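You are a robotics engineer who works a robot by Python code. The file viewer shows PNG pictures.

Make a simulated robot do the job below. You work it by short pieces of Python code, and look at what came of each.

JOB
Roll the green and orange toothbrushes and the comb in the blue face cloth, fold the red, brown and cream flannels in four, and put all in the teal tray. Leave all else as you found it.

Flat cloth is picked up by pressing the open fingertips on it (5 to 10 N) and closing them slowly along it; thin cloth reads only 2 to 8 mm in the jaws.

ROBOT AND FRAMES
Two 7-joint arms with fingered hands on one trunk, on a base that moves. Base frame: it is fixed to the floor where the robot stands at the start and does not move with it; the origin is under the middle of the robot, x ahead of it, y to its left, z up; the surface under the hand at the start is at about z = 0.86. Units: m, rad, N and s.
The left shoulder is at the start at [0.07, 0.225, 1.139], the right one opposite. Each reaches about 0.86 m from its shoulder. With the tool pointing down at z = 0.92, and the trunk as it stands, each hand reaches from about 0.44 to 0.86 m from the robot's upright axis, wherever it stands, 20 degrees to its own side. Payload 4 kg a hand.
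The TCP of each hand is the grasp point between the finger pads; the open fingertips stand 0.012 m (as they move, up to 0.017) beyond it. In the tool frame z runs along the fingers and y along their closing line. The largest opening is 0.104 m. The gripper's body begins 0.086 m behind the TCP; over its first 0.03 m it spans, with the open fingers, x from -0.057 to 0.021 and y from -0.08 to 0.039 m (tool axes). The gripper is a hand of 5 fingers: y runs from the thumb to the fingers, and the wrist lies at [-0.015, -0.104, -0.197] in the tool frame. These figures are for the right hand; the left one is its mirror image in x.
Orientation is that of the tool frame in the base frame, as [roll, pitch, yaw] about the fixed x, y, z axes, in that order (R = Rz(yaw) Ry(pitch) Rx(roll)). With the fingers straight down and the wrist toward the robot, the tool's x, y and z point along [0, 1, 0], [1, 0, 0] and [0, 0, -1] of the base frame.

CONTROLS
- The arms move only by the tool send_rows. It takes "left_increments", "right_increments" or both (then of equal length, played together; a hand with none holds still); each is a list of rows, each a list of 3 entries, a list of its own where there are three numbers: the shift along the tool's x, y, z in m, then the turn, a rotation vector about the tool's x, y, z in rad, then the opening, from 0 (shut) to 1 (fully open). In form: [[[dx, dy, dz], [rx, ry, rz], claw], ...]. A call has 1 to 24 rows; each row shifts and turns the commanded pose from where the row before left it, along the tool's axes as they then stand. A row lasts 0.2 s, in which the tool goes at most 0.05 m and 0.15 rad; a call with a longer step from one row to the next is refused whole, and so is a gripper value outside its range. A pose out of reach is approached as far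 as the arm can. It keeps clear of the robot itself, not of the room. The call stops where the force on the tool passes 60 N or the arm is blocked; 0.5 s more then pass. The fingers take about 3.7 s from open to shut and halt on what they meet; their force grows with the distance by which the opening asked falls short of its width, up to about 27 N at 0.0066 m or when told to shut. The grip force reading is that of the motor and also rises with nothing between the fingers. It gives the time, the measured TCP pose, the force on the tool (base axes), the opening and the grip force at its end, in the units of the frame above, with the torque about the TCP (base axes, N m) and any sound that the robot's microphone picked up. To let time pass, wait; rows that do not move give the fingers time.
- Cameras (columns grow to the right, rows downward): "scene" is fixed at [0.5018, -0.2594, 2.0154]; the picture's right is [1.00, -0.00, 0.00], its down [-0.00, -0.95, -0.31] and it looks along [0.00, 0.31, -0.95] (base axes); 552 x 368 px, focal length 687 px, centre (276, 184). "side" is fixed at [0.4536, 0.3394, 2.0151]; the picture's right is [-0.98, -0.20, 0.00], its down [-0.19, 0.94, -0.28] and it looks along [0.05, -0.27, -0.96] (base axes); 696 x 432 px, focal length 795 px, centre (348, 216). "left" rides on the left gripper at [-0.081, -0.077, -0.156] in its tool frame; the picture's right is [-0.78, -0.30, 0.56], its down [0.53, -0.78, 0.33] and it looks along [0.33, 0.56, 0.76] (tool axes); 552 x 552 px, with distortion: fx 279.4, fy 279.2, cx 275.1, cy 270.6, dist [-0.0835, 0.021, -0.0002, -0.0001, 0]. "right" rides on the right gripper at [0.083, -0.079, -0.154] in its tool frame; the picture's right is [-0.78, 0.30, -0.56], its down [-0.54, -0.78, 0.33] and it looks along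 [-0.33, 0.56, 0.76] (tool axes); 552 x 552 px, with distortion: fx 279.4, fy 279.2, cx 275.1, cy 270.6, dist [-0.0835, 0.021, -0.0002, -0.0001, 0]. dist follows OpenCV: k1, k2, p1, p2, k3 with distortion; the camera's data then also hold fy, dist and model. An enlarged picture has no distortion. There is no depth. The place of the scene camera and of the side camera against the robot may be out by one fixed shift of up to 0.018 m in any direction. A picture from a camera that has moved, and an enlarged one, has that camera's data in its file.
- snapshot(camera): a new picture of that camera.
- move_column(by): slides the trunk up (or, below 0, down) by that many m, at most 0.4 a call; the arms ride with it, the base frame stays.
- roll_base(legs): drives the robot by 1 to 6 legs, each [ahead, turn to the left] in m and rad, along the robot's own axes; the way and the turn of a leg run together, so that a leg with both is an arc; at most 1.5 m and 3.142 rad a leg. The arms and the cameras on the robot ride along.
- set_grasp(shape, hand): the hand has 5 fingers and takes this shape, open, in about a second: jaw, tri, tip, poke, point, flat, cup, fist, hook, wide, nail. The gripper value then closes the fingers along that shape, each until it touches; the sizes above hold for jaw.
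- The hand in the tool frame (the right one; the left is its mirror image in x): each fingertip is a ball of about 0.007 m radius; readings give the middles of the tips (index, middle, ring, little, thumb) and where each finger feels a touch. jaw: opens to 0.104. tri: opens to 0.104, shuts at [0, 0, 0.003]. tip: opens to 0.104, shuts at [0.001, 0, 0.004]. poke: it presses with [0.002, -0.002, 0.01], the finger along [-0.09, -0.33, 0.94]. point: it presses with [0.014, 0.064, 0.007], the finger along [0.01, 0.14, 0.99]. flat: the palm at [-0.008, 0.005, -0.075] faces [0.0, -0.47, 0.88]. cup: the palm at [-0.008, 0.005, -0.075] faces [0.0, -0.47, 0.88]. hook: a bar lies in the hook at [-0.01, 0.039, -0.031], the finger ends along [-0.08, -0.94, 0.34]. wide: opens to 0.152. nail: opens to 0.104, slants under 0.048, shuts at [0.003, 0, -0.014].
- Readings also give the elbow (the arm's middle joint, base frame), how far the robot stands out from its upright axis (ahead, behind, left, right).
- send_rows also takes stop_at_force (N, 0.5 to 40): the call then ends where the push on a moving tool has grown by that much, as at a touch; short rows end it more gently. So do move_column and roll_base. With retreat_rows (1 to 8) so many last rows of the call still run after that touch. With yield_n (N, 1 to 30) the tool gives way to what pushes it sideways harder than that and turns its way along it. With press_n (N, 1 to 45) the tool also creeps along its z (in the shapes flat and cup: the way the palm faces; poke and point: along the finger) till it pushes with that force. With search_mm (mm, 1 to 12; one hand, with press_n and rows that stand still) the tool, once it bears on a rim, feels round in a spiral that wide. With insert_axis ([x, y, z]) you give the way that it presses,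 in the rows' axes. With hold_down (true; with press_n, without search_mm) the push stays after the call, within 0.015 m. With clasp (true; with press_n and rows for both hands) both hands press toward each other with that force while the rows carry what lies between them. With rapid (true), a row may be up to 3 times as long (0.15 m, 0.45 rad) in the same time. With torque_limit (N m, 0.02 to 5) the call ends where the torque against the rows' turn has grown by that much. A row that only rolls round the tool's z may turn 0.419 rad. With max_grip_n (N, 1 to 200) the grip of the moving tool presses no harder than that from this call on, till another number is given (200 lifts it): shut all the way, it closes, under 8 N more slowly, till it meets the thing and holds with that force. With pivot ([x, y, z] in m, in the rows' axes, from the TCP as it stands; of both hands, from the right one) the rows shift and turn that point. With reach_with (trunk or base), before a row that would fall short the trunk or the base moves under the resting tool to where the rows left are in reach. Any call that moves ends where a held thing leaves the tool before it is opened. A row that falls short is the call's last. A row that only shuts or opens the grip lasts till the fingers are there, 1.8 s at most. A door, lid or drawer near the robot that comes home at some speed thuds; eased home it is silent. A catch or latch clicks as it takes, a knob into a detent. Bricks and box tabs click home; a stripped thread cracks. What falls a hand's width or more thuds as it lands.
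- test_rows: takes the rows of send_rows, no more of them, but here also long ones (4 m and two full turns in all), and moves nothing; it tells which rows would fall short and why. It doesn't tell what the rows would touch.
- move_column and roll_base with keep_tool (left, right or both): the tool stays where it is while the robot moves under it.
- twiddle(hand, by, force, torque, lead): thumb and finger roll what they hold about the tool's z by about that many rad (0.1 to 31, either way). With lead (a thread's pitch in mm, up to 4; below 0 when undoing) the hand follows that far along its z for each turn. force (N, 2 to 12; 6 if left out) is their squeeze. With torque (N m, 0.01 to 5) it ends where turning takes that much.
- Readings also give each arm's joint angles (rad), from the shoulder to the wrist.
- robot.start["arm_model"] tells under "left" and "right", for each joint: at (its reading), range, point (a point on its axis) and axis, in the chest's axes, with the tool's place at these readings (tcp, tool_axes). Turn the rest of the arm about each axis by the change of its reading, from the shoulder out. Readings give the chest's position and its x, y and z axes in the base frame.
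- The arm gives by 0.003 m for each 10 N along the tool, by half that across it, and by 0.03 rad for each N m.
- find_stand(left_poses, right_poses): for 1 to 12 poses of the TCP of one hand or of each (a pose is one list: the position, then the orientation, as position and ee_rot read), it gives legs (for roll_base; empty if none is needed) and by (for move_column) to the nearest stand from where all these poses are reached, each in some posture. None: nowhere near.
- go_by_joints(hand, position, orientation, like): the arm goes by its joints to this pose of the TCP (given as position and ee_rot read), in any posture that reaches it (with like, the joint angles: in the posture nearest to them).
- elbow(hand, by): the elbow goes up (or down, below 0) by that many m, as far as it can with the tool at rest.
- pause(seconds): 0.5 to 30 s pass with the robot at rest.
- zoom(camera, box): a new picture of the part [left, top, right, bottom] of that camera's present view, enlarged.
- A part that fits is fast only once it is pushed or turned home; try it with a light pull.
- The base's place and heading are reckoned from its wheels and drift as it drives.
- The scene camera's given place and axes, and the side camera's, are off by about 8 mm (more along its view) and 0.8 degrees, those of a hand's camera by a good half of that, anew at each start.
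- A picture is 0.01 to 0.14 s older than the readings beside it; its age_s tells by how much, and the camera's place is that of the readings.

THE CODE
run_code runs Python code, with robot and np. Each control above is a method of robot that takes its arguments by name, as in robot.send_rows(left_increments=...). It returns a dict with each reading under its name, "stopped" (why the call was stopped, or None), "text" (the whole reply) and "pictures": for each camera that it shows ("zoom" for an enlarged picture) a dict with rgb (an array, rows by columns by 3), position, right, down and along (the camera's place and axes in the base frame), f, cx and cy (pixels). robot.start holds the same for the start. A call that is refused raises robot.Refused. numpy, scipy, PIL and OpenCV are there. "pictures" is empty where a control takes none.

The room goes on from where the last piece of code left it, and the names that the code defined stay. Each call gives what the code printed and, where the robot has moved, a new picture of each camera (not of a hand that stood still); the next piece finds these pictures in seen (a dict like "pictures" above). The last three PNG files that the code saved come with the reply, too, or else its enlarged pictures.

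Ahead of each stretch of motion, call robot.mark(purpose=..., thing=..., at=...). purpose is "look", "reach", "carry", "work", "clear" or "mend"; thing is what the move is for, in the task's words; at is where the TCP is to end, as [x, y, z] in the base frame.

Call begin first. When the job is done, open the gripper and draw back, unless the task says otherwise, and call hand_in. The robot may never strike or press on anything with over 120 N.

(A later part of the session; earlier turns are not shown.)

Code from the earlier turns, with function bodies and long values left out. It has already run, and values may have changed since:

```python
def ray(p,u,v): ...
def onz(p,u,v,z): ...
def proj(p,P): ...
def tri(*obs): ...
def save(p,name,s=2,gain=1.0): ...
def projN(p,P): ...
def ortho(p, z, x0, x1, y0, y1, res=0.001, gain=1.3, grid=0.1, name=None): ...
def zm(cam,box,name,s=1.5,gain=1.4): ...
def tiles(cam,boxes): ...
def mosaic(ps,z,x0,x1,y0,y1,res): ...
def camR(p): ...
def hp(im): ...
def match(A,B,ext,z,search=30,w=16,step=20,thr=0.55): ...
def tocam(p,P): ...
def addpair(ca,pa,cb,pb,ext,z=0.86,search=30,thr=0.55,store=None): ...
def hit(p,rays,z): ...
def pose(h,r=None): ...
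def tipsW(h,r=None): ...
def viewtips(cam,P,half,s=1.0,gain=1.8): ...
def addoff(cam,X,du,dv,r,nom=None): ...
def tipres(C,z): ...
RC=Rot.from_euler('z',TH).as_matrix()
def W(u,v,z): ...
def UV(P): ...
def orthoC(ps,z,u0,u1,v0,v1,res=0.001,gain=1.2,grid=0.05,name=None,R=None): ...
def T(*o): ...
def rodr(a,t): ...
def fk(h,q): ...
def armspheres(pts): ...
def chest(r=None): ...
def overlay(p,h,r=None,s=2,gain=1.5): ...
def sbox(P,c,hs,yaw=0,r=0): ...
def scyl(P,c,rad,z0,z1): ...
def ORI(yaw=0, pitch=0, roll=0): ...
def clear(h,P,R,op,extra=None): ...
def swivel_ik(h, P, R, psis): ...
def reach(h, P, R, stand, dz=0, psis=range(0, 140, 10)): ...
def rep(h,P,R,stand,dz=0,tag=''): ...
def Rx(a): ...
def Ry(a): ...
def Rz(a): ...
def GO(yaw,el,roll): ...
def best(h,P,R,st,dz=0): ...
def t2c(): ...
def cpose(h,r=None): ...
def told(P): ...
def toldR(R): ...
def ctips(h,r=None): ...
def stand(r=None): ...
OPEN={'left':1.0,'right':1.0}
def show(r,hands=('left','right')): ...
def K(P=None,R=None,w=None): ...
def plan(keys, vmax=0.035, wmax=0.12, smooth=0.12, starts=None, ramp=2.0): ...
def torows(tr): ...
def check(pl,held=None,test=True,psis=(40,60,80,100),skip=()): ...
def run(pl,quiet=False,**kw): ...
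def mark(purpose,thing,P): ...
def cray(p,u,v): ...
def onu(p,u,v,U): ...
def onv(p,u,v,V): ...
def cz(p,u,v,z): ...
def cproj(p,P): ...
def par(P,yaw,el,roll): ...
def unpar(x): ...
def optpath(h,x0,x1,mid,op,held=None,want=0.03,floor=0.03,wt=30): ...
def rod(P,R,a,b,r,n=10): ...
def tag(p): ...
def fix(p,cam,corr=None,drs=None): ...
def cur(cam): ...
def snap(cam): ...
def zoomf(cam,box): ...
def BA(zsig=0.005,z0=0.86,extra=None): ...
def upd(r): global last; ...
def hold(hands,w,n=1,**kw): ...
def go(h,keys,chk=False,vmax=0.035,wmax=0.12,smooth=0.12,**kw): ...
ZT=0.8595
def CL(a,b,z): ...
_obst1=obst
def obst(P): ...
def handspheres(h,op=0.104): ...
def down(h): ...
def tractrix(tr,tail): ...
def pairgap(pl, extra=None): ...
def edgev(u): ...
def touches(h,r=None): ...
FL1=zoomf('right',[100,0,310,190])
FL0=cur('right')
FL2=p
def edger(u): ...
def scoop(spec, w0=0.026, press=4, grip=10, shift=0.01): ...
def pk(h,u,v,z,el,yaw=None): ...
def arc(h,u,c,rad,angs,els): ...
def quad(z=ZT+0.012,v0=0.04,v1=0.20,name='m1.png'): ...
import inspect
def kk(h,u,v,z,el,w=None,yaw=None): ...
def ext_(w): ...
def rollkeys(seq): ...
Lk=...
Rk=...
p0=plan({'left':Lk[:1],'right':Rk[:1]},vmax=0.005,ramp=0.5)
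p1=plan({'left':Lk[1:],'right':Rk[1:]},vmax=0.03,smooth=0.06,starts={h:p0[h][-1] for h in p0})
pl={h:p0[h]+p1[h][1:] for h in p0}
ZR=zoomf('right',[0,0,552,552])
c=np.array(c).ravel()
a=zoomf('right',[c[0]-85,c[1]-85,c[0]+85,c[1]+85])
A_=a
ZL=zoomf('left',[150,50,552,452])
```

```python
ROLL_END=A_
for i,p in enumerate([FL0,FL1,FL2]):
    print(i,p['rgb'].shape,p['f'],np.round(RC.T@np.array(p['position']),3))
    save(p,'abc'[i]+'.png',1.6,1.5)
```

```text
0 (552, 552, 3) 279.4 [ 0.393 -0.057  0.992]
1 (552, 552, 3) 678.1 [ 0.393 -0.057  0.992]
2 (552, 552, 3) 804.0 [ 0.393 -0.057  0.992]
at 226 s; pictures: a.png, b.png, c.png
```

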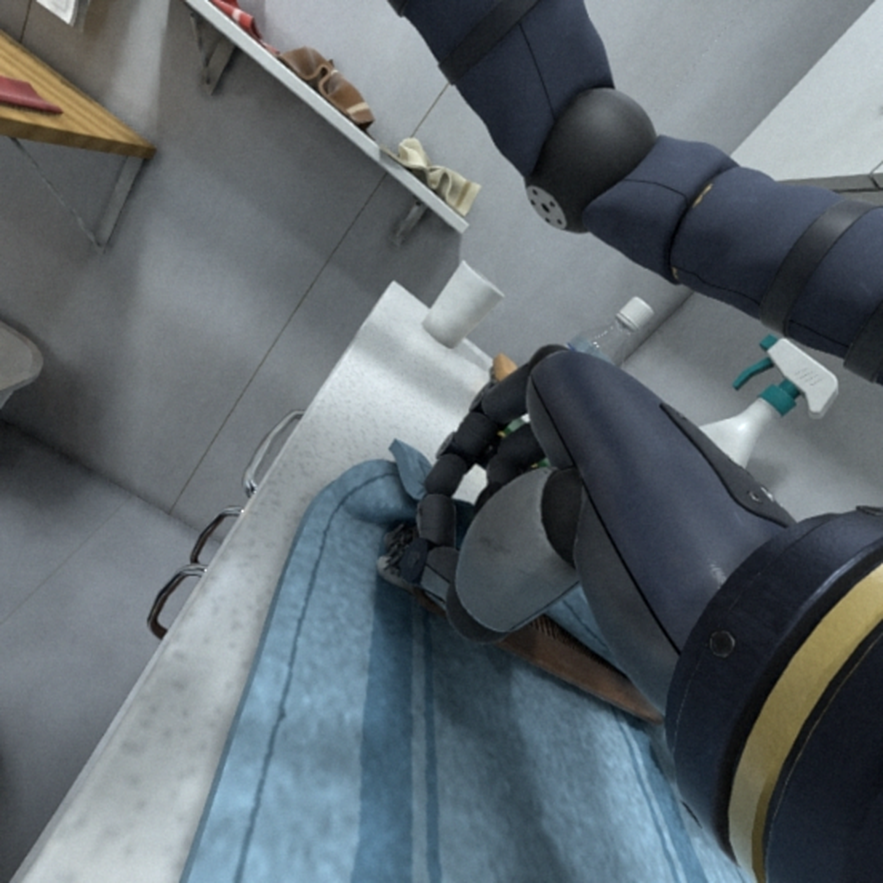

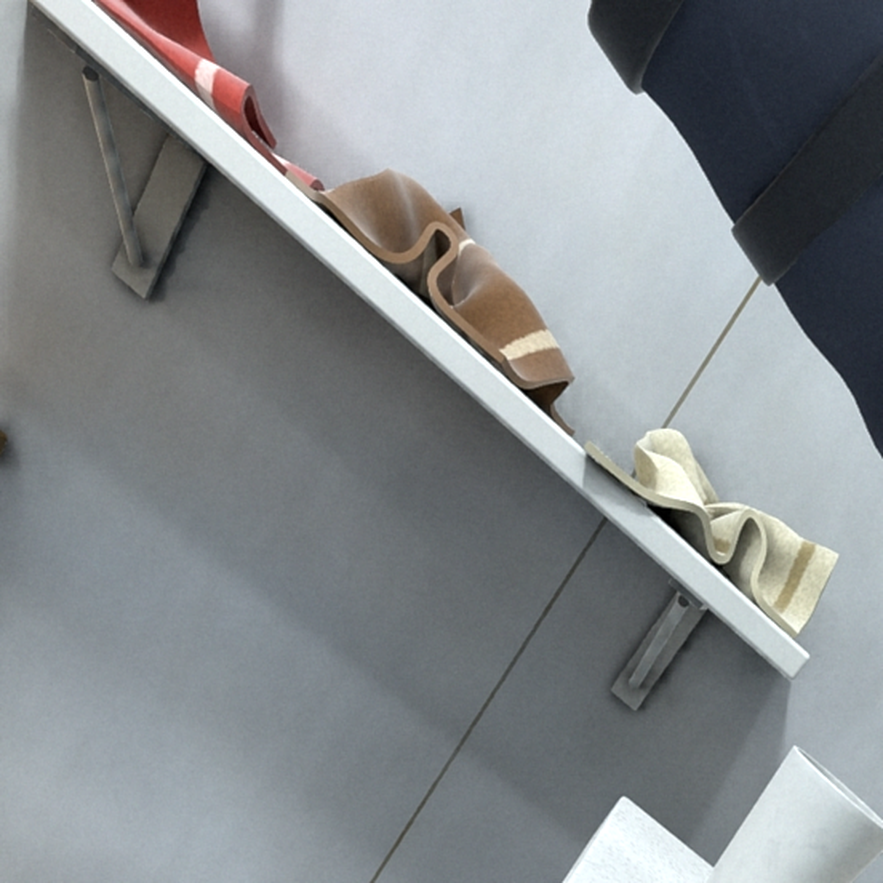

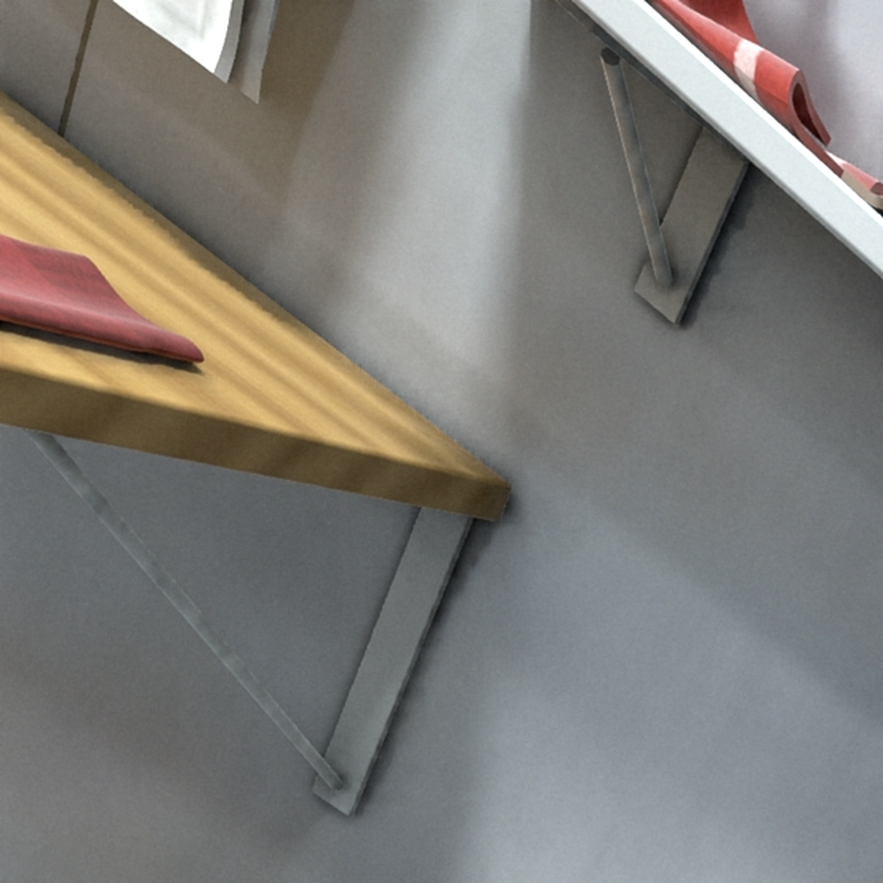

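```python
st,dz=stand(); print(st,dz)
for h in ['right','left']:
  for P in [(0.795,0.14,0.875),(0.78,0.135,0.875)]:
    for yaw in (0,10):
      for el in (0,10,20):
        sol,d=reach(h,np.array(P),GO(yaw,el,0),st,dz,(20,40,60,80,100))
        dd,lo=clear(h,np.array(P),GO(yaw,el,0),0.09)
        print(h,P,yaw,el,round(d,3),[(x[0],round(float(x[2]),2)) for x in sol],{k:round(v,3) for k,v in dd.items() if v<0.04})
```

```text
(np.float64(0.09216465677353895), np.float64(0.018745456851858796), np.float64(5.809972359756788)) 0.00020000000000020002
right (0.795, 0.14, 0.875) 0 0 0.604 [(20, 0.12), (40, 0.22), (60, 0.29), (80, 0.33), (100, 0.32)] {'wall': 0.012}
right (0.795, 0.14, 0.875) 0 10 0.58 [(20, 0.15), (40, 0.27), (60, 0.36), (80, 0.4), (100, 0.38)] {'wall': 0.018}
right (0.795, 0.14, 0.875) 0 20 0.562 [(20, 0.18), (40, 0.31), (60, 0.4), (80, 0.43), (100, 0.42)] {'wall': 0.023}
right (0.795, 0.14, 0.875) 10 0 0.598 [(20, 0.16), (40, 0.27), (60, 0.34), (80, 0.38), (100, 0.37)] {'wall': 0.005}
right (0.795, 0.14, 0.875) 10 10 0.571 [(20, 0.2), (40, 0.33), (60, 0.42), (80, 0.46), (100, 0.45)] {'wall': 0.011}
right (0.795, 0.14, 0.875) 10 20 0.55 [(20, 0.24), (40, 0.38), (60, 0.48), (80, 0.52), (100, 0.5)] {'wall': 0.019}
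right (0.78, 0.135, 0.875) 0 0 0.589 [(20, 0.15), (40, 0.26), (60, 0.34), (80, 0.38), (100, 0.38)] {'wall': 0.027}
right (0.78, 0.135, 0.875) 0 10 0.565 [(20, 0.18), (40, 0.31), (60, 0.4), (80, 0.44), (100, 0.43)] {'wall': 0.033}
right (0.78, 0.135, 0.875) 0 20 0.547 [(20, 0.21), (40, 0.34), (60, 0.43), (80, 0.47), (100, 0.45)] {'wall': 0.038}
right (0.78, 0.135, 0.875) 10 0 0.583 [(20, 0.18), (40, 0.31), (60, 0.39), (80, 0.43), (100, 0.43)] {'wall': 0.02}
right (0.78, 0.135, 0.875) 10 10 0.556 [(20, 0.23), (40, 0.36), (60, 0.46), (80, 0.51), (100, 0.49)] {'wall': 0.026}
right (0.78, 0.135, 0.875) 10 20 0.535 [(20, 0.26), (40, 0.41), (60, 0.51), (80, 0.55), (100, 0.53)] {'wall': 0.034}
left (0.795, 0.14, 0.875) 0 0 0.564 [(20, 0.36), (40, 0.5), (60, 0.61), (80, 0.67), (100, 0.66)] {'wall': 0.012}
left (0.795, 0.14, 0.875) 0 10 0.535 [(20, 0.4), (40, 0.56), (60, 0.68), (80, 0.74), (100, 0.73)] {'wall': 0.018}
left (0.795, 0.14, 0.875) 0 20 0.512 [(20, 0.43), (40, 0.6), (60, 0.73), (80, 0.8), (100, 0.75)] {'wall': 0.023}
left (0.795, 0.14, 0.875) 10 0 0.566 [(20, 0.33), (40, 0.47), (60, 0.58), (80, 0.63), (100, 0.62)] {'wall': 0.012}
left (0.795, 0.14, 0.875) 10 10 0.539 [(20, 0.36), (40, 0.52), (60, 0.63), (80, 0.69), (100, 0.68)] {'wall': 0.017}
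left (0.795, 0.14, 0.875) 10 20 0.519 [(20, 0.38), (40, 0.55), (60, 0.67), (80, 0.73), (100, 0.71)] {'wall': 0.023}
left (0.78, 0.135, 0.875) 0 0 0.55 [(20, 0.37), (40, 0.52), (60, 0.64), (80, 0.7), (100, 0.69)] {'wall': 0.027}
left (0.78, 0.135, 0.875) 0 10 0.521 [(20, 0.4), (40, 0.57), (60, 0.7), (80, 0.76), (100, 0.75)] {'wall': 0.033}
left (0.78, 0.135, 0.875) 0 20 0.499 [(20, 0.43), (40, 0.62), (60, 0.75), (80, 0.81), (100, 0.74)] {'wall': 0.038}
left (0.78, 0.135, 0.875) 10 0 0.553 [(20, 0.34), (40, 0.49), (60, 0.6), (80, 0.66), (100, 0.65)] {'wall': 0.027}
left (0.78, 0.135, 0.875) 10 10 0.526 [(20, 0.36), (40, 0.53), (60, 0.65), (80, 0.71), (100, 0.7)] {'wall': 0.032}
left (0.78, 0.135, 0.875) 10 20 0.506 [(20, 0.39), (40, 0.56), (60, 0.68), (80, 0.74), (100, 0.72)] {'wall': 0.038}
at 226 s; pictures: none, as the robot has not moved
```

```python
s=1.6
for px in [(0,420),(100,475),(195,528)]: print('floor line',cz(FL0,px[0]/s,px[1]/s,0.0).round(3))
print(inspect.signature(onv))
vw=float(cz(FL0,100/s,475/s,0.0)[1])
for nm_,p,px in [('bracket1 bottom',FL1,(635,708)),('bracket1 top',FL1,(706,608)),('bracket2 bottom',FL1,(147,297)),('bracket2 top',FL1,(205,165)),('table corner',FL2,(510,485)),('table corner low',FL2,(497,519))]:
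    print(nm_,onv(p,px[0]/s,px[1]/s,vw).round(3))
for v_ in (vw-0.3,vw-0.25,vw-0.2,vw-0.15):
    print(round(v_,3),'corner',onv(FL1,807/s,655/s,v_).round(3),onv(FL1,790/s,678/s,v_).round(3),'other',onv(FL1,90/s,0/s,v_).round(3),'rod top',onv(FL1,91/s,72/s,v_).round(3),onv(FL1,683/s,600/s,v_).round(3))
```

```text
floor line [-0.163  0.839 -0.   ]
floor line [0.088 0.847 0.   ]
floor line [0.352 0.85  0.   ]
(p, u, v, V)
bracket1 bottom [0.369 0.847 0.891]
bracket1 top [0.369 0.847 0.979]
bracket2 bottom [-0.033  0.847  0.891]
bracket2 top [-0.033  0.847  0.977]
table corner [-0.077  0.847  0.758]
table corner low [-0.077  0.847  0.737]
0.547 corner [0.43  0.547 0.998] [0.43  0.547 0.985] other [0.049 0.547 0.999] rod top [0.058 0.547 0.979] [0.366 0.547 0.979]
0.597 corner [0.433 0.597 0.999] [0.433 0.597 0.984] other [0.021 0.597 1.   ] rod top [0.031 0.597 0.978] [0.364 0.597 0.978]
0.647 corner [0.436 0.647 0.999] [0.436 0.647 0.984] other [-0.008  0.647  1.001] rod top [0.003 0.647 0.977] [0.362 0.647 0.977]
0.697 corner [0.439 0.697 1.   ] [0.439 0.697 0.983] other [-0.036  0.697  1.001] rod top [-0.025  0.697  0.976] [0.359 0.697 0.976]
at 226 s; pictures: none, as the robot has not moved
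```

```python
LSH=dict(c=(0.16,0.75,0.99),hs=(0.285,0.10,0.012))
def obst(P):
    Q=P+np.array([0.0035,0.003,0]); d=_obst1(Q)
    d['lwall']=0.847-P[...,1]
    d['lshelf']=sbox(P,LSH['c'],LSH['hs'])
    d['table']=sbox(P,(-0.48,0.60,0.745),(0.403,0.25,0.015))
    return d
CAMT={'left':(np.array([-0.081,-0.077,-0.156]),np.array([[-0.78,-0.30,0.56],[0.53,-0.78,0.33],[0.33,0.56,0.76]])),
      'right':(np.array([0.083,-0.079,-0.154]),np.array([[-0.78,0.30,-0.56],[-0.54,-0.78,0.33],[-0.33,0.56,0.76]]))}
def vis(h,P,R,X,op=0.104):
    # pixel of X and the least gap between its sight line and the hand
    c,A=CAMT[h]; out=[]; hs=handspheres(h,op); hs=hs[np.linalg.norm(hs[:,:3]-c,axis=1)>hs[:,3]+0.03]
    for x in np.atleast_2d(X):
        q=R.T@(x-P)-c; k=A@q; px=275+279*k[:2]/k[2] if k[2]>0 else np.array([-999,-999]); d=q/np.linalg.norm(q)
        w=hs[:,:3]-c; t=np.clip(w@d,0,np.linalg.norm(q)); g=(np.linalg.norm(w-t[:,None]*d,axis=1)-hs[:,3]).min()
        out.append((int(px[0]),int(px[1]),round(float(g),3)))
    return out
X=np.array([[-0.08,0.72,1.01],[-0.0,0.78,1.01],[0.17,0.75,1.01],[0.36,0.75,1.01]])
st,dz=stand()
for P in [(0.10,0.60,1.13),(0.0,0.62,1.13),(0.2,0.60,1.13),(-0.03,0.66,1.15)]:
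  for yaw in (70,95,120):
    for el in (-10,10):
        R=GO(yaw,el,0); sol,d=reach('left',np.array(P),R,st,dz,(0,20,40,60,80,100))
        print(P,yaw,el,round(d,2),[(x[0],round(float(x[2]),2)) for x in sol if x[2]>0],vis('left',np.array(P),R,X))
```

```text
(0.1, 0.6, 1.13) 70 -10 0.36 [(60, 0.03)] [(184, 367, -0.008), (195, 294, 0.002), (280, 206, 0.027), (379, 71, 0.031)]
(0.1, 0.6, 1.13) 70 10 0.3 [(40, 0.01)] [(199, 398, -0.014), (224, 326, 0.007), (313, 248, 0.031), (413, 138, 0.031)]
(0.1, 0.6, 1.13) 95 -10 0.35 [] [(189, 299, 0.001), (219, 237, -0.005), (334, 184, 0.031), (521, 63, 0.031)]
(0.1, 0.6, 1.13) 95 10 0.27 [] [(217, 330, 0.005), (255, 275, 0.001), (365, 228, 0.031), (551, 121, 0.031)]
(0.1, 0.6, 1.13) 120 -10 0.35 [(80, 0.01)] [(212, 238, -0.006), (262, 189, 0.025), (401, 183, 0.031), (706, 125, 0.031)]
(0.1, 0.6, 1.13) 120 10 0.28 [] [(249, 276, -0.001), (299, 234, 0.027), (431, 226, 0.031), (787, 159, 0.031)]
(0.0, 0.62, 1.13) 70 -10 0.41 [] [(235, 322, 0.01), (244, 246, -0.006), (343, 144, 0.031), (457, -8, 0.031)]
(0.0, 0.62, 1.13) 70 10 0.36 [] [(254, 355, 0.004), (275, 283, 0.015), (376, 195, 0.031), (485, 76, 0.031)]
(0.0, 0.62, 1.13) 95 -10 0.39 [] [(246, 280, 0.001), (282, 210, 0.026), (432, 141, 0.031), (690, -18, 0.031)]
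(0.0, 0.62, 1.13) 95 10 0.32 [] [(272, 314, 0.02), (314, 251, 0.031), (462, 189, 0.031), (726, 42, 0.031)]
(0.0, 0.62, 1.13) 120 -10 0.38 [] [(272, 245, 0.005), (334, 188, 0.031), (535, 180, 0.031), (1050, 98, 0.031)]
(0.0, 0.62, 1.13) 120 10 0.31 [] [(300, 282, 0.028), (365, 232, 0.031), (577, 219, 0.031), (1379, 94, 0.031)]
(0.2, 0.6, 1.13) 70 -10 0.36 [(60, 0.01), (80, 0.16)] [(146, 418, -0.007), (158, 346, -0.011), (235, 268, 0.002), (325, 145, 0.031)]
(0.2, 0.6, 1.13) 70 10 0.28 [(60, 0.15)] [(151, 450, 0.002), (180, 375, -0.009), (264, 303, 0.021), (359, 197, 0.031)]
(0.2, 0.6, 1.13) 95 -10 0.35 [(80, 0.1), (100, 0.03)] [(144, 326, -0.008), (172, 269, -0.01), (265, 228, 0.009), (412, 134, 0.031)]
(0.2, 0.6, 1.13) 95 10 0.28 [(80, 0.07), (100, 0.01)] [(173, 354, -0.01), (209, 303, 0.009), (297, 267, 0.021), (442, 184, 0.031)]
(0.2, 0.6, 1.13) 120 -10 0.36 [(100, 0.13)] [(165, 245, -0.015), (206, 202, 0.006), (310, 201, 0.031), (516, 162, 0.031)]
(0.2, 0.6, 1.13) 120 10 0.3 [] [(208, 282, -0.003), (249, 246, -0.004), (341, 243, 0.031), (554, 203, 0.031)]
(-0.03, 0.66, 1.15) 70 -10 0.46 [] [(277, 326, 0.018), (284, 248, 0.011), (391, 145, 0.031), (514, -13, 0.031)]
(-0.03, 0.66, 1.15) 70 10 0.41 [(20, 0.01)] [(296, 365, 0.011), (313, 288, 0.031), (424, 196, 0.031), (542, 69, 0.031)]
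(-0.03, 0.66, 1.15) 95 -10 0.44 [] [(283, 300, 0.027), (321, 228, 0.031), (486, 162, 0.031), (776, 1, 0.031)]
(-0.03, 0.66, 1.15) 95 10 0.37 [] [(306, 338, 0.023), (350, 270, 0.031), (524, 208, 0.031), (848, 49, 0.031)]
(-0.03, 0.66, 1.15) 120 -10 0.44 [] [(299, 278, 0.026), (366, 223, 0.031), (584, 229, 0.031), (1157, 178, 0.031)]
(-0.03, 0.66, 1.15) 120 10 0.36 [] [(324, 317, 0.031), (395, 266, 0.031), (652, 273, 0.031), (1826, 195, 0.031)]
at 226 s; pictures: none, as the robot has not moved
```

```python
res_=[]
for u in (0.3,0.36,0.42,0.48):
 for v in (0.42,0.50,0.58):
  for z in (1.05,1.10,1.15):
   for yaw in (50,70,90):
    for el in (-15,0,15):
     for roll in (-20,0,20):
        P=np.array([u,v,z]); R=GO(yaw,el,roll); sol,d=reach('left',P,R,st,dz,(40,60,80))
        if not sol: continue
        m=max(x[2] for x in sol)
        if m<0.2: continue
        vv=vis('left',P,R,X); n=sum(20<a<532 and 20<b<532 and g>0.002 for a,b,g in vv)
        dd,lo=clear('left',P,R,0.104)
        if min(dd.values())<0.04: continue
        res_.append((n,round(float(m),2),u,v,z,yaw,el,roll,vv))
res_.sort(key=lambda x:(-x[0],-x[1]))
for x in res_[:15]: print(x)
```

```text
(3, 0.22, 0.3, 0.5, 1.15, 90, -15, -20, [(0, 292, 0.003), (45, 236, 0.009), (149, 208, 0.003), (269, 155, 0.031)])
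(3, 0.22, 0.3, 0.58, 1.15, 70, 0, 0, [(121, 466, 0.004), (141, 396, -0.013), (211, 332, 0.004), (291, 233, 0.023)])
(2, 0.24, 0.3, 0.58, 1.1, 70, 0, 0, [(86, 472, 0.003), (110, 396, -0.009), (184, 326, -0.002), (271, 216, 0.018)])
(2, 0.24, 0.36, 0.58, 1.15, 50, 15, 0, [(57, 720, 0.012), (100, 575, 0.009), (188, 458, 0.003), (263, 329, 0.013)])
(1, 0.45, 0.42, 0.58, 1.15, 70, 0, -20, [(-113, 576, -0.023), (-45, 470, -0.016), (77, 397, -0.011), (195, 302, 0.004)])
(1, 0.42, 0.36, 0.58, 1.15, 50, 0, -20, [(-99, 771, -0.003), (-36, 592, -0.012), (100, 444, 0.001), (200, 306, 0.006)])
(1, 0.41, 0.48, 0.5, 1.05, 70, -15, -20, [(-315, 556, -0.023), (-244, 439, -0.012), (-100, 349, -0.0), (47, 229, 0.01)])
(1, 0.4, 0.36, 0.58, 1.15, 50, 0, 0, [(108, 642, 0.014), (120, 533, 0.011), (186, 427, -0.005), (244, 300, 0.014)])
(1, 0.4, 0.42, 0.58, 1.1, 50, 0, 0, [(33, 733, 0.009), (57, 598, 0.003), (131, 478, 0.007), (199, 333, 0.0)])
(1, 0.39, 0.42, 0.58, 1.05, 50, 0, 0, [(-32, 784, 0.005), (4, 623, -0.003), (87, 488, 0.004), (166, 325, -0.004)])
(1, 0.38, 0.48, 0.58, 1.1, 50, 0, 0, [(4, 797, 0.01), (33, 649, 0.003), (108, 528, 0.008), (179, 377, -0.01)])
(1, 0.36, 0.42, 0.5, 1.05, 50, -15, -20, [(-306, 801, -0.015), (-246, 618, -0.03), (-86, 443, -0.016), (43, 265, 0.003)])
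(1, 0.36, 0.48, 0.5, 1.1, 70, -15, -20, [(-217, 525, -0.026), (-164, 427, -0.013), (-40, 350, -0.003), (85, 246, 0.003)])
(1, 0.35, 0.3, 0.58, 1.15, 50, 0, 0, [(131, 590, 0.015), (140, 490, 0.01), (205, 385, -0.016), (261, 263, -0.003)])
(1, 0.35, 0.36, 0.5, 1.15, 70, -15, -20, [(-67, 437, -0.014), (-31, 358, -0.005), (74, 292, -0.008), (179, 204, 0.003)])
at 226 s; pictures: none, as the robot has not moved
```

```python
Lk=[kk('left',0.56,0.30,1.04,8,0.104,-45),kk('left',0.50,0.38,1.08,8,0.104,5)]
Rk=[K(np.array([0.50,0.085,0.95]),GO(91,-10,-20),0.104),kk('right',0.549,0.069,0.915,0,0.104,97)]
pl=plan({'left':Lk,'right':Rk},vmax=0.035,wmax=0.14)
check(pl,test=False); pairgap(pl)
mark('reach','blue face cloth roll',[0.549,0.069,0.915])
r=run(pl)
ZR=zoomf('right',[50,100,502,552]); save(ZR,'a.png',1.4,1.5)
print(ctips('right').round(4))
```

```text
left 13 rows; hand {} low 0.1080 arm {} joint margin 0.19
right 13 rows; hand {} low 0.0430 arm {} joint margin 0.22
hand gap 0.099 at row 4
t 229.6 stopped: None
 left: P [0.4998 0.3811 1.0797] yaw/el/roll 5.1 8.1 -0.3 F [-1.7, 0.0, 0.3] w 0.1022 g 0.1 elbow [0.17 0.58 1.12]
 right: P [0.5491 0.0703 0.9147] yaw/el/roll 97.1 0.1 -0.1 F [1.1, -0.5, 0.2] w 0.0992 g 0.1 elbow [ 0.48 -0.32  1.07]
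[[0.5353 0.129  0.9121]
 [0.5531 0.131  0.9108]
 [0.5688 0.1332 0.9146]
 [0.5836 0.1288 0.9322]
 [0.5563 0.0105 0.9121]]
at 230 s; pictures: scene, right, left, side, a.png
```

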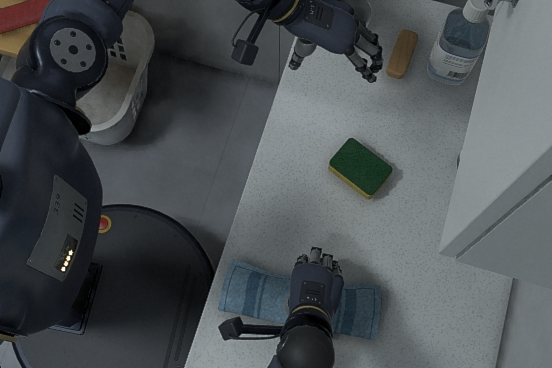

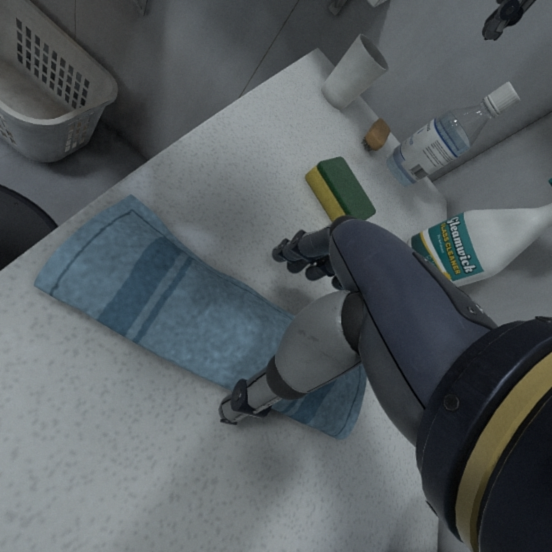

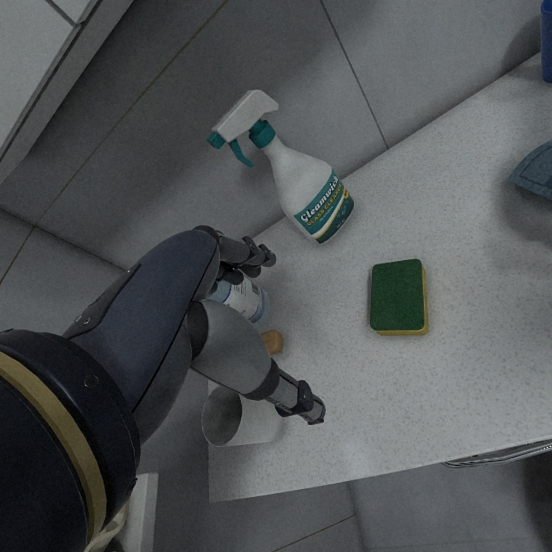

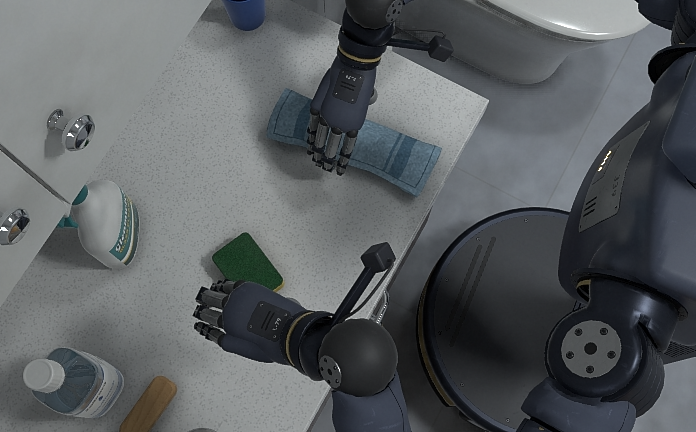

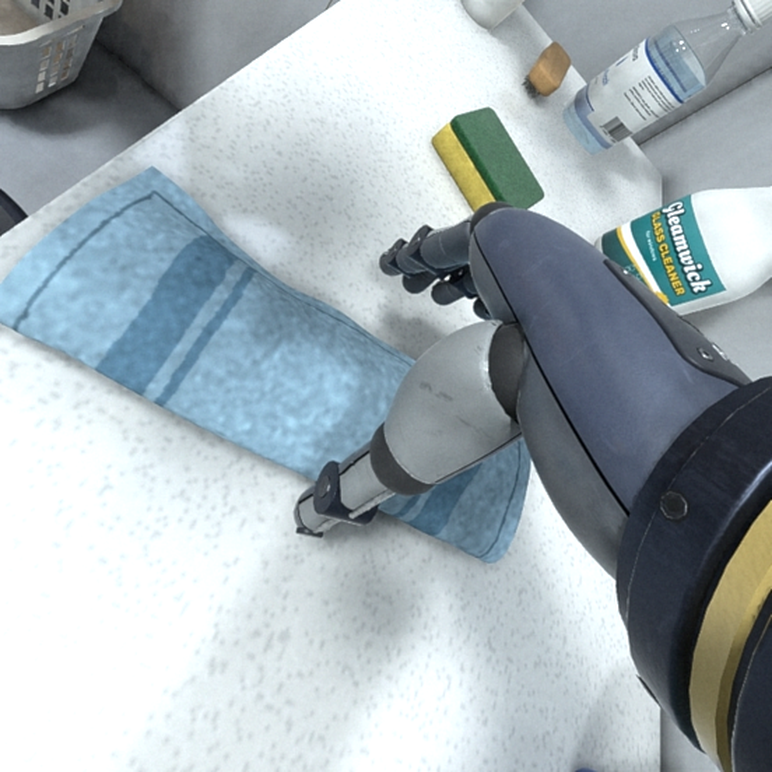

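```python
mark('reach','blue face cloth roll',[0.549,0.068,0.871])
r=go('right',[kk('right',0.549,0.068,0.8712,0,0.104,97)],vmax=0.014,stop_at_force=7)
r=hold('right',[0.094,0.084,0.074,0.064,0.054,0.044,0.034,0.026,0.026],press_n=2,max_grip_n=5)
touches('right'); print(ctips('right').round(4))
ZR=zoomf('right',[50,100,502,552]); save(ZR,'a.png',1.4,1.5)
b=zoomf('side',[250,60,460,220]); save(b,'b.png',1.4,1.4)
```

```text
t 231.8 stopped: None
 right: P [0.5496 0.0677 0.8712] yaw/el/roll 97.0 -0.0 -0.2 F [0.7, -0.6, 1.0] w 0.0992 g 0.1 elbow [ 0.47 -0.33  1.05]
t 234.7 stopped: None
 right: P [0.5496 0.0678 0.8714] yaw/el/roll 97.1 -0.1 -0.2 F [0.4, -1.3, 2.7] w 0.0787 g 5.0 elbow [ 0.48 -0.33  1.05]
  right_touch [None, None, None, None, [0.0036, -0.0467, 0.0114]]
    right T [0.5519 0.021  0.8601]
[[0.5388 0.1081 0.8666]
 [0.5541 0.1175 0.8675]
 [0.5723 0.114  0.8712]
 [0.586  0.117  0.8846]
 [0.5541 0.0273 0.8668]]
at 235 s; pictures: scene, right, side, a.png, b.png
```

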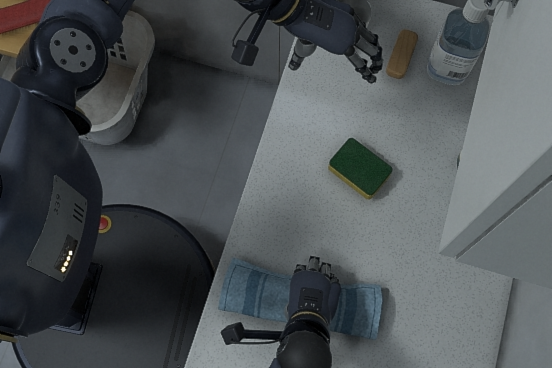

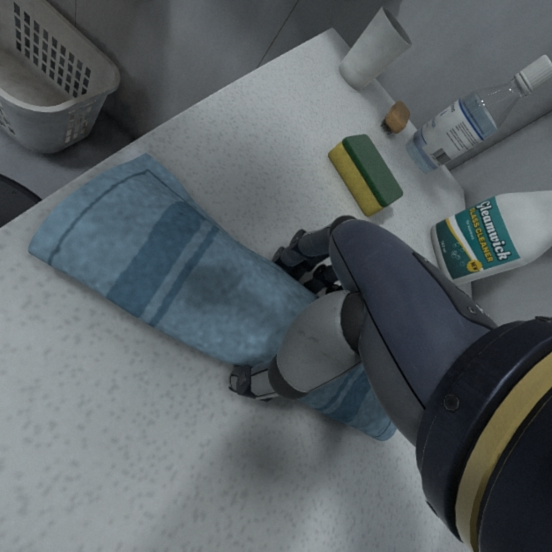

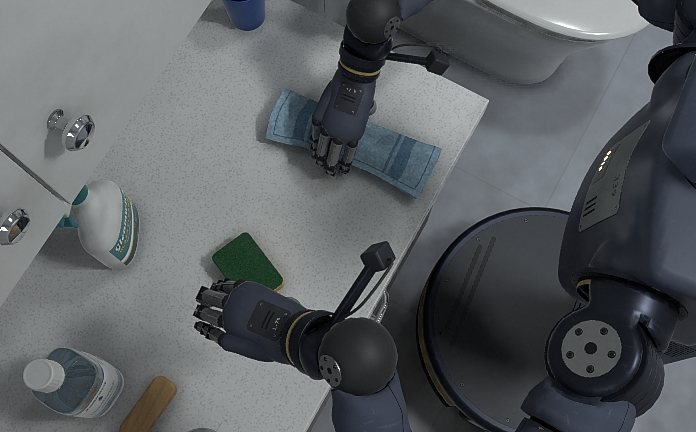

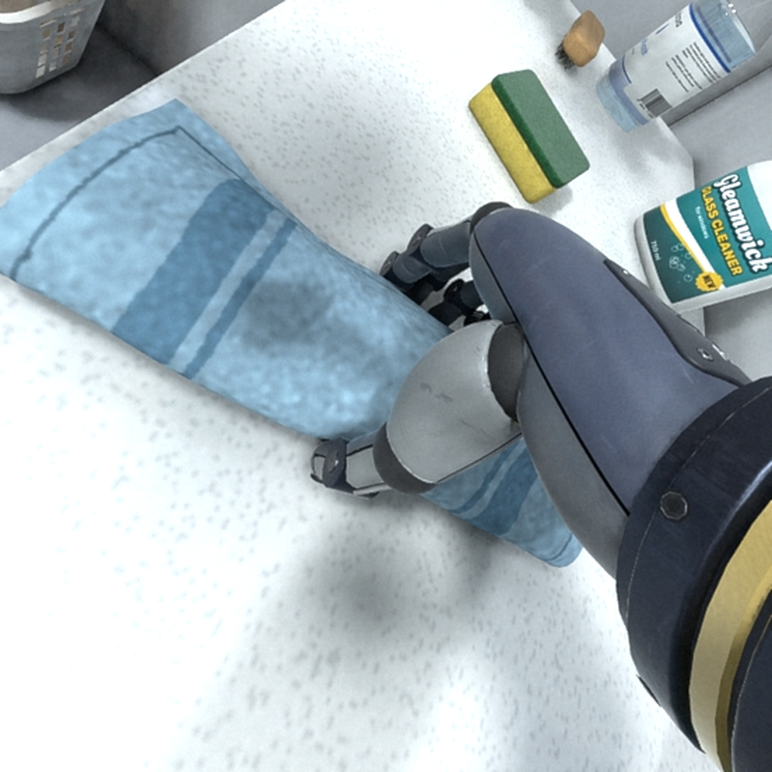

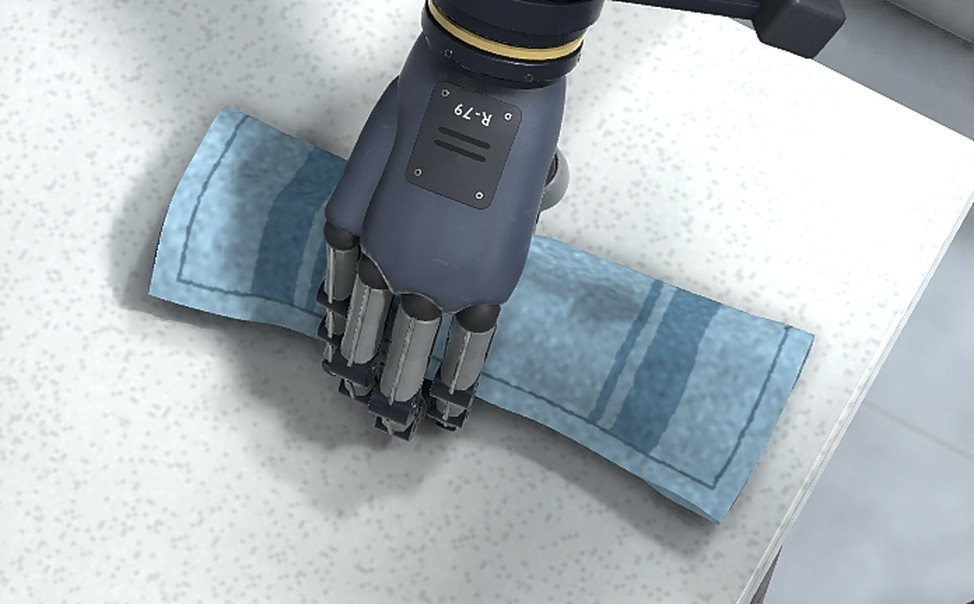

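```python
P,R=cpose('right')
tr={'right':[(P,R,OPEN['right'])]+[(P+np.array([0,0,0.0014]),R,w/0.104) for w in (0.07,0.06,0.05,0.04,0.03,0.026,0.026,0.026)]}
r=run(tr,max_grip_n=6)
touches('right'); print(ctips('right').round(4))
ZR=zoomf('right',[50,100,502,552]); save(ZR,'a.png',1.4,1.5)
b=zoomf('side',[250,60,460,220]); save(b,'b.png',1.4,1.4)
```

```text
t 236.8 stopped: None
 right: P [0.5497 0.068  0.8725] yaw/el/roll 97.1 0.0 -0.2 F [0.7, -0.5, 1.9] w 0.0361 g 5.4 elbow [ 0.47 -0.33  1.05]
[[0.5407 0.0915 0.8685]
 [0.5561 0.0956 0.8694]
 [0.5756 0.0944 0.8722]
 [0.588  0.0964 0.885 ]
 [0.5531 0.0467 0.8699]]
at 238 s; pictures: scene, right, side, a.png, b.png
```

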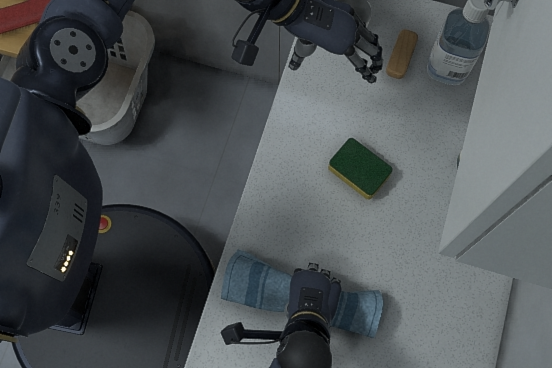

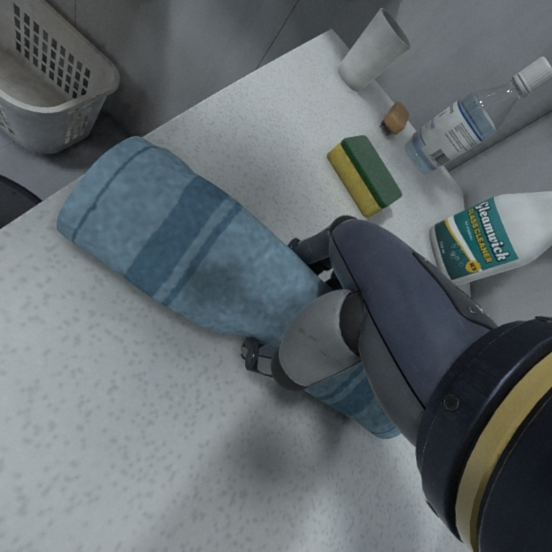

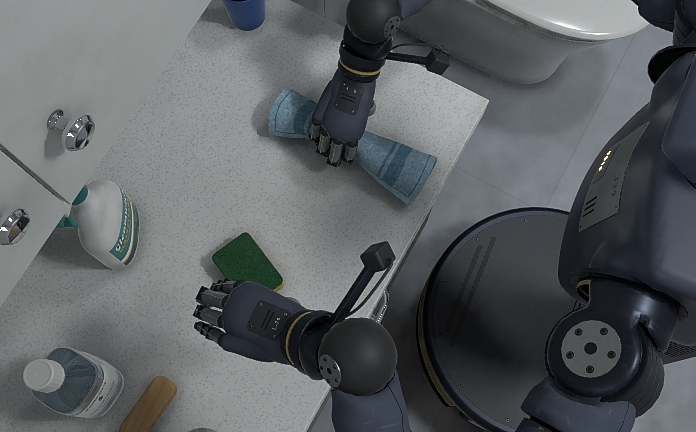

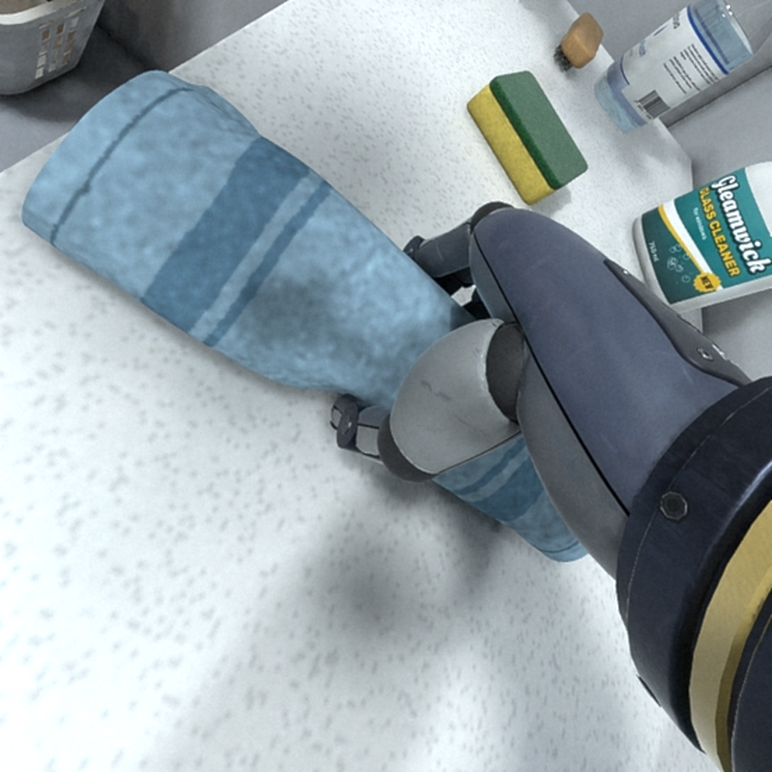

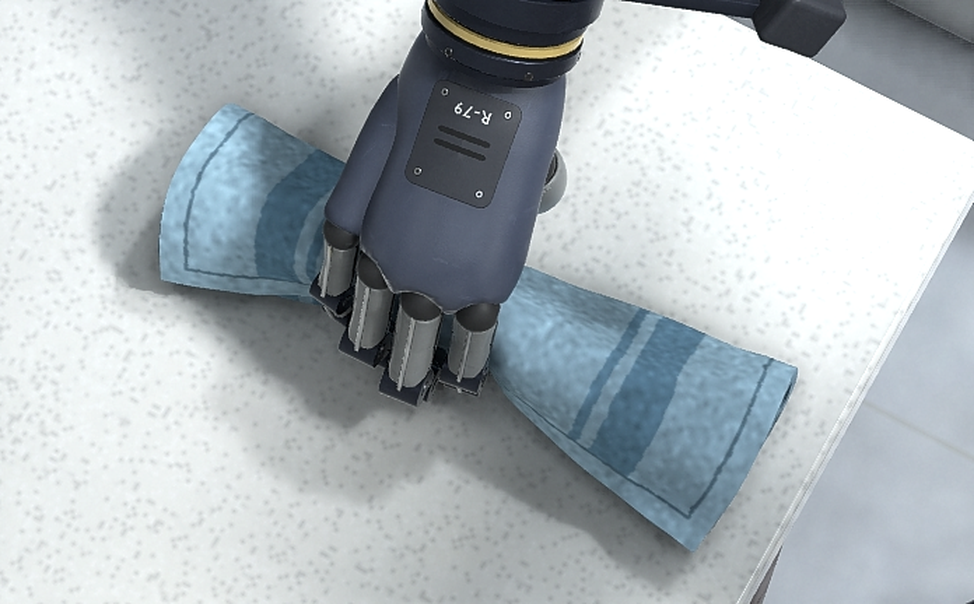

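```python
mark('carry','blue face cloth roll',[0.785,0.145,0.873])
r=go('right',[kk('right',0.5505,0.0685,0.897,0,None,97)],vmax=0.01)
ZR=zoomf('right',[20,100,472,552]); save(ZR,'a.png',1.4,1.5)
b=zoomf('left',[420,90,552,260]); save(b,'b.png',1.2,1.9)
c=zoomf('scene',[200,230,400,368]); save(c,'c.png',1.6,1.4)
```

```text
t 239.3 stopped: None
 right: P [0.5501 0.0679 0.8971] yaw/el/roll 97.0 -0.1 0.4 F [0.4, 0.5, -1.3] w 0.0255 g 2.0 elbow [ 0.48 -0.33  1.06]
at 240 s; pictures: scene, right, side, a.png, b.png, c.png
```

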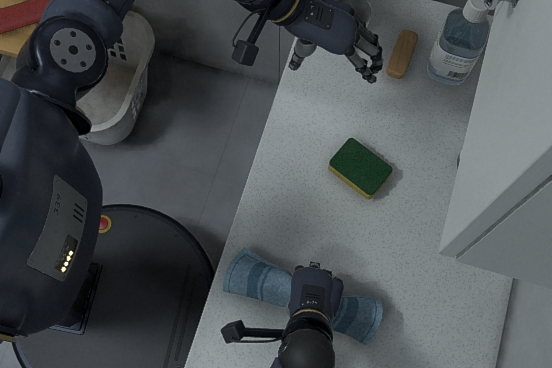

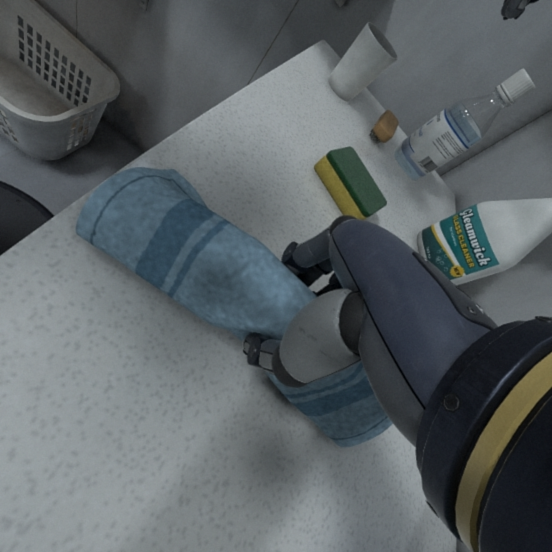

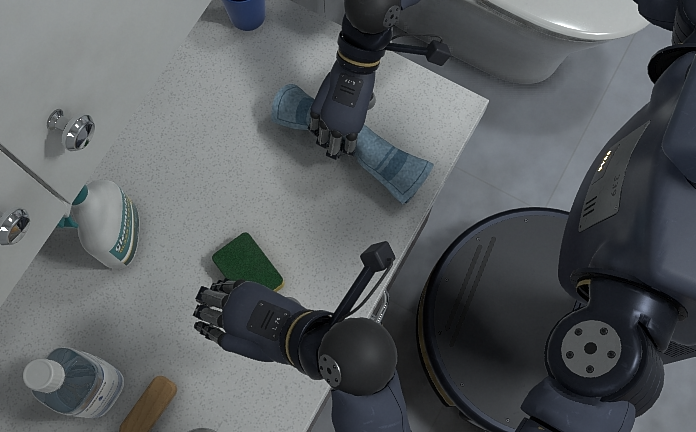

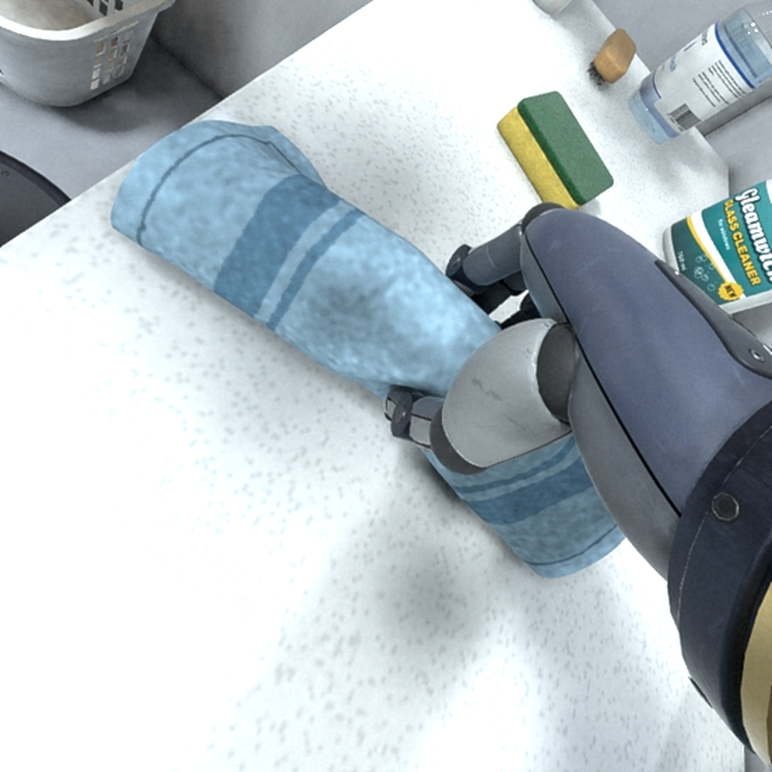

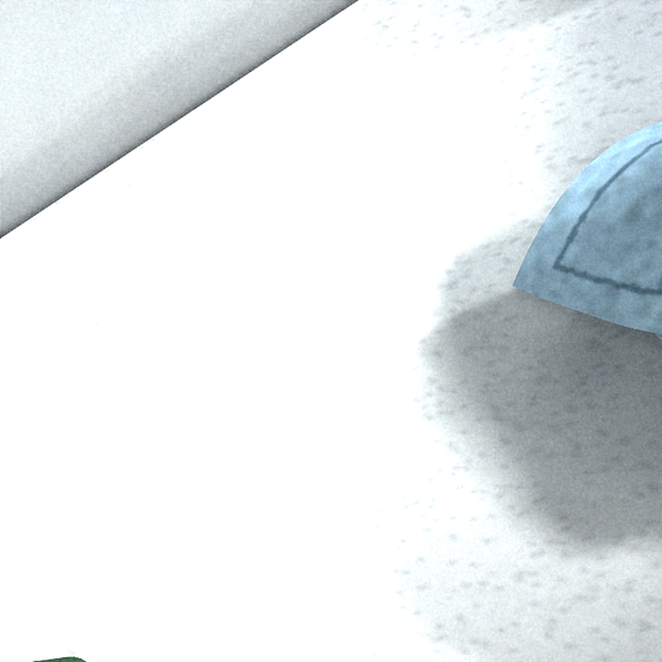

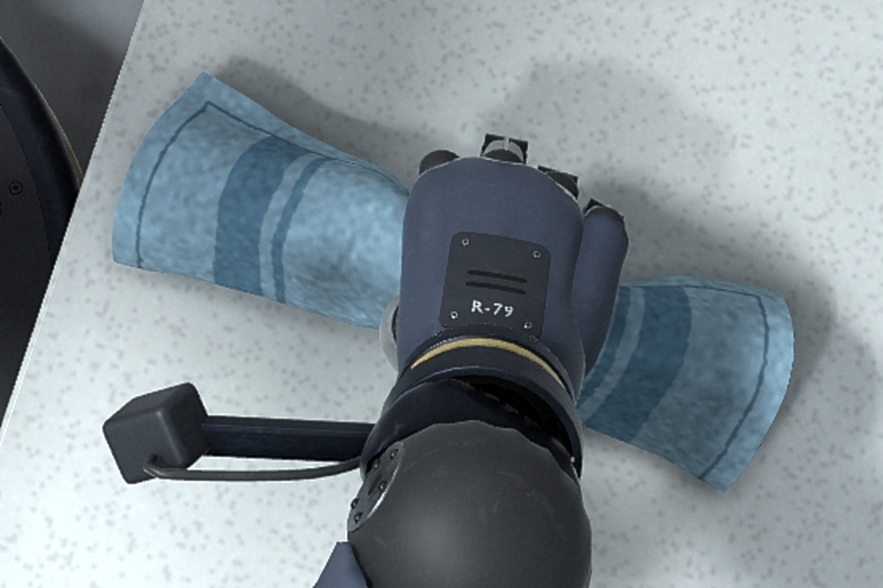

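```python
r=hold('right',[0.015,0.0,0.0],max_grip_n=10)
touches('right'); print(ctips('right').round(4))
r=go('right',[kk('right',0.5505,0.0685,0.915,0,None,97)],vmax=0.01)
ZR=zoomf('right',[20,100,472,552]); save(ZR,'a.png',1.4,1.5)
b=zoomf('side',[250,60,460,220]); save(b,'b.png',1.4,1.4)
c=zoomf('scene',[200,230,400,368]); save(c,'c.png',1.6,1.4)
```

```text
t 241.3 stopped: None
 right: P [0.5502 0.0679 0.8971] yaw/el/roll 97.0 -0.1 0.3 F [0.6, 0.5, -1.0] w 0.0175 g 9.4 elbow [ 0.48 -0.33  1.06]
[[0.5432 0.0801 0.893 ]
 [0.5585 0.0856 0.894 ]
 [0.5772 0.0842 0.8959]
 [0.5897 0.0873 0.9093]
 [0.5499 0.0588 0.8956]]
t 242.9 stopped: None
 right: P [0.55   0.0685 0.9154] yaw/el/roll 97.0 0.0 -0.1 F [1.5, 0.2, -2.0] w 0.0171 g 10.2 elbow [ 0.48 -0.33  1.07]
at 243 s; pictures: scene, right, side, a.png, b.png, c.png
```

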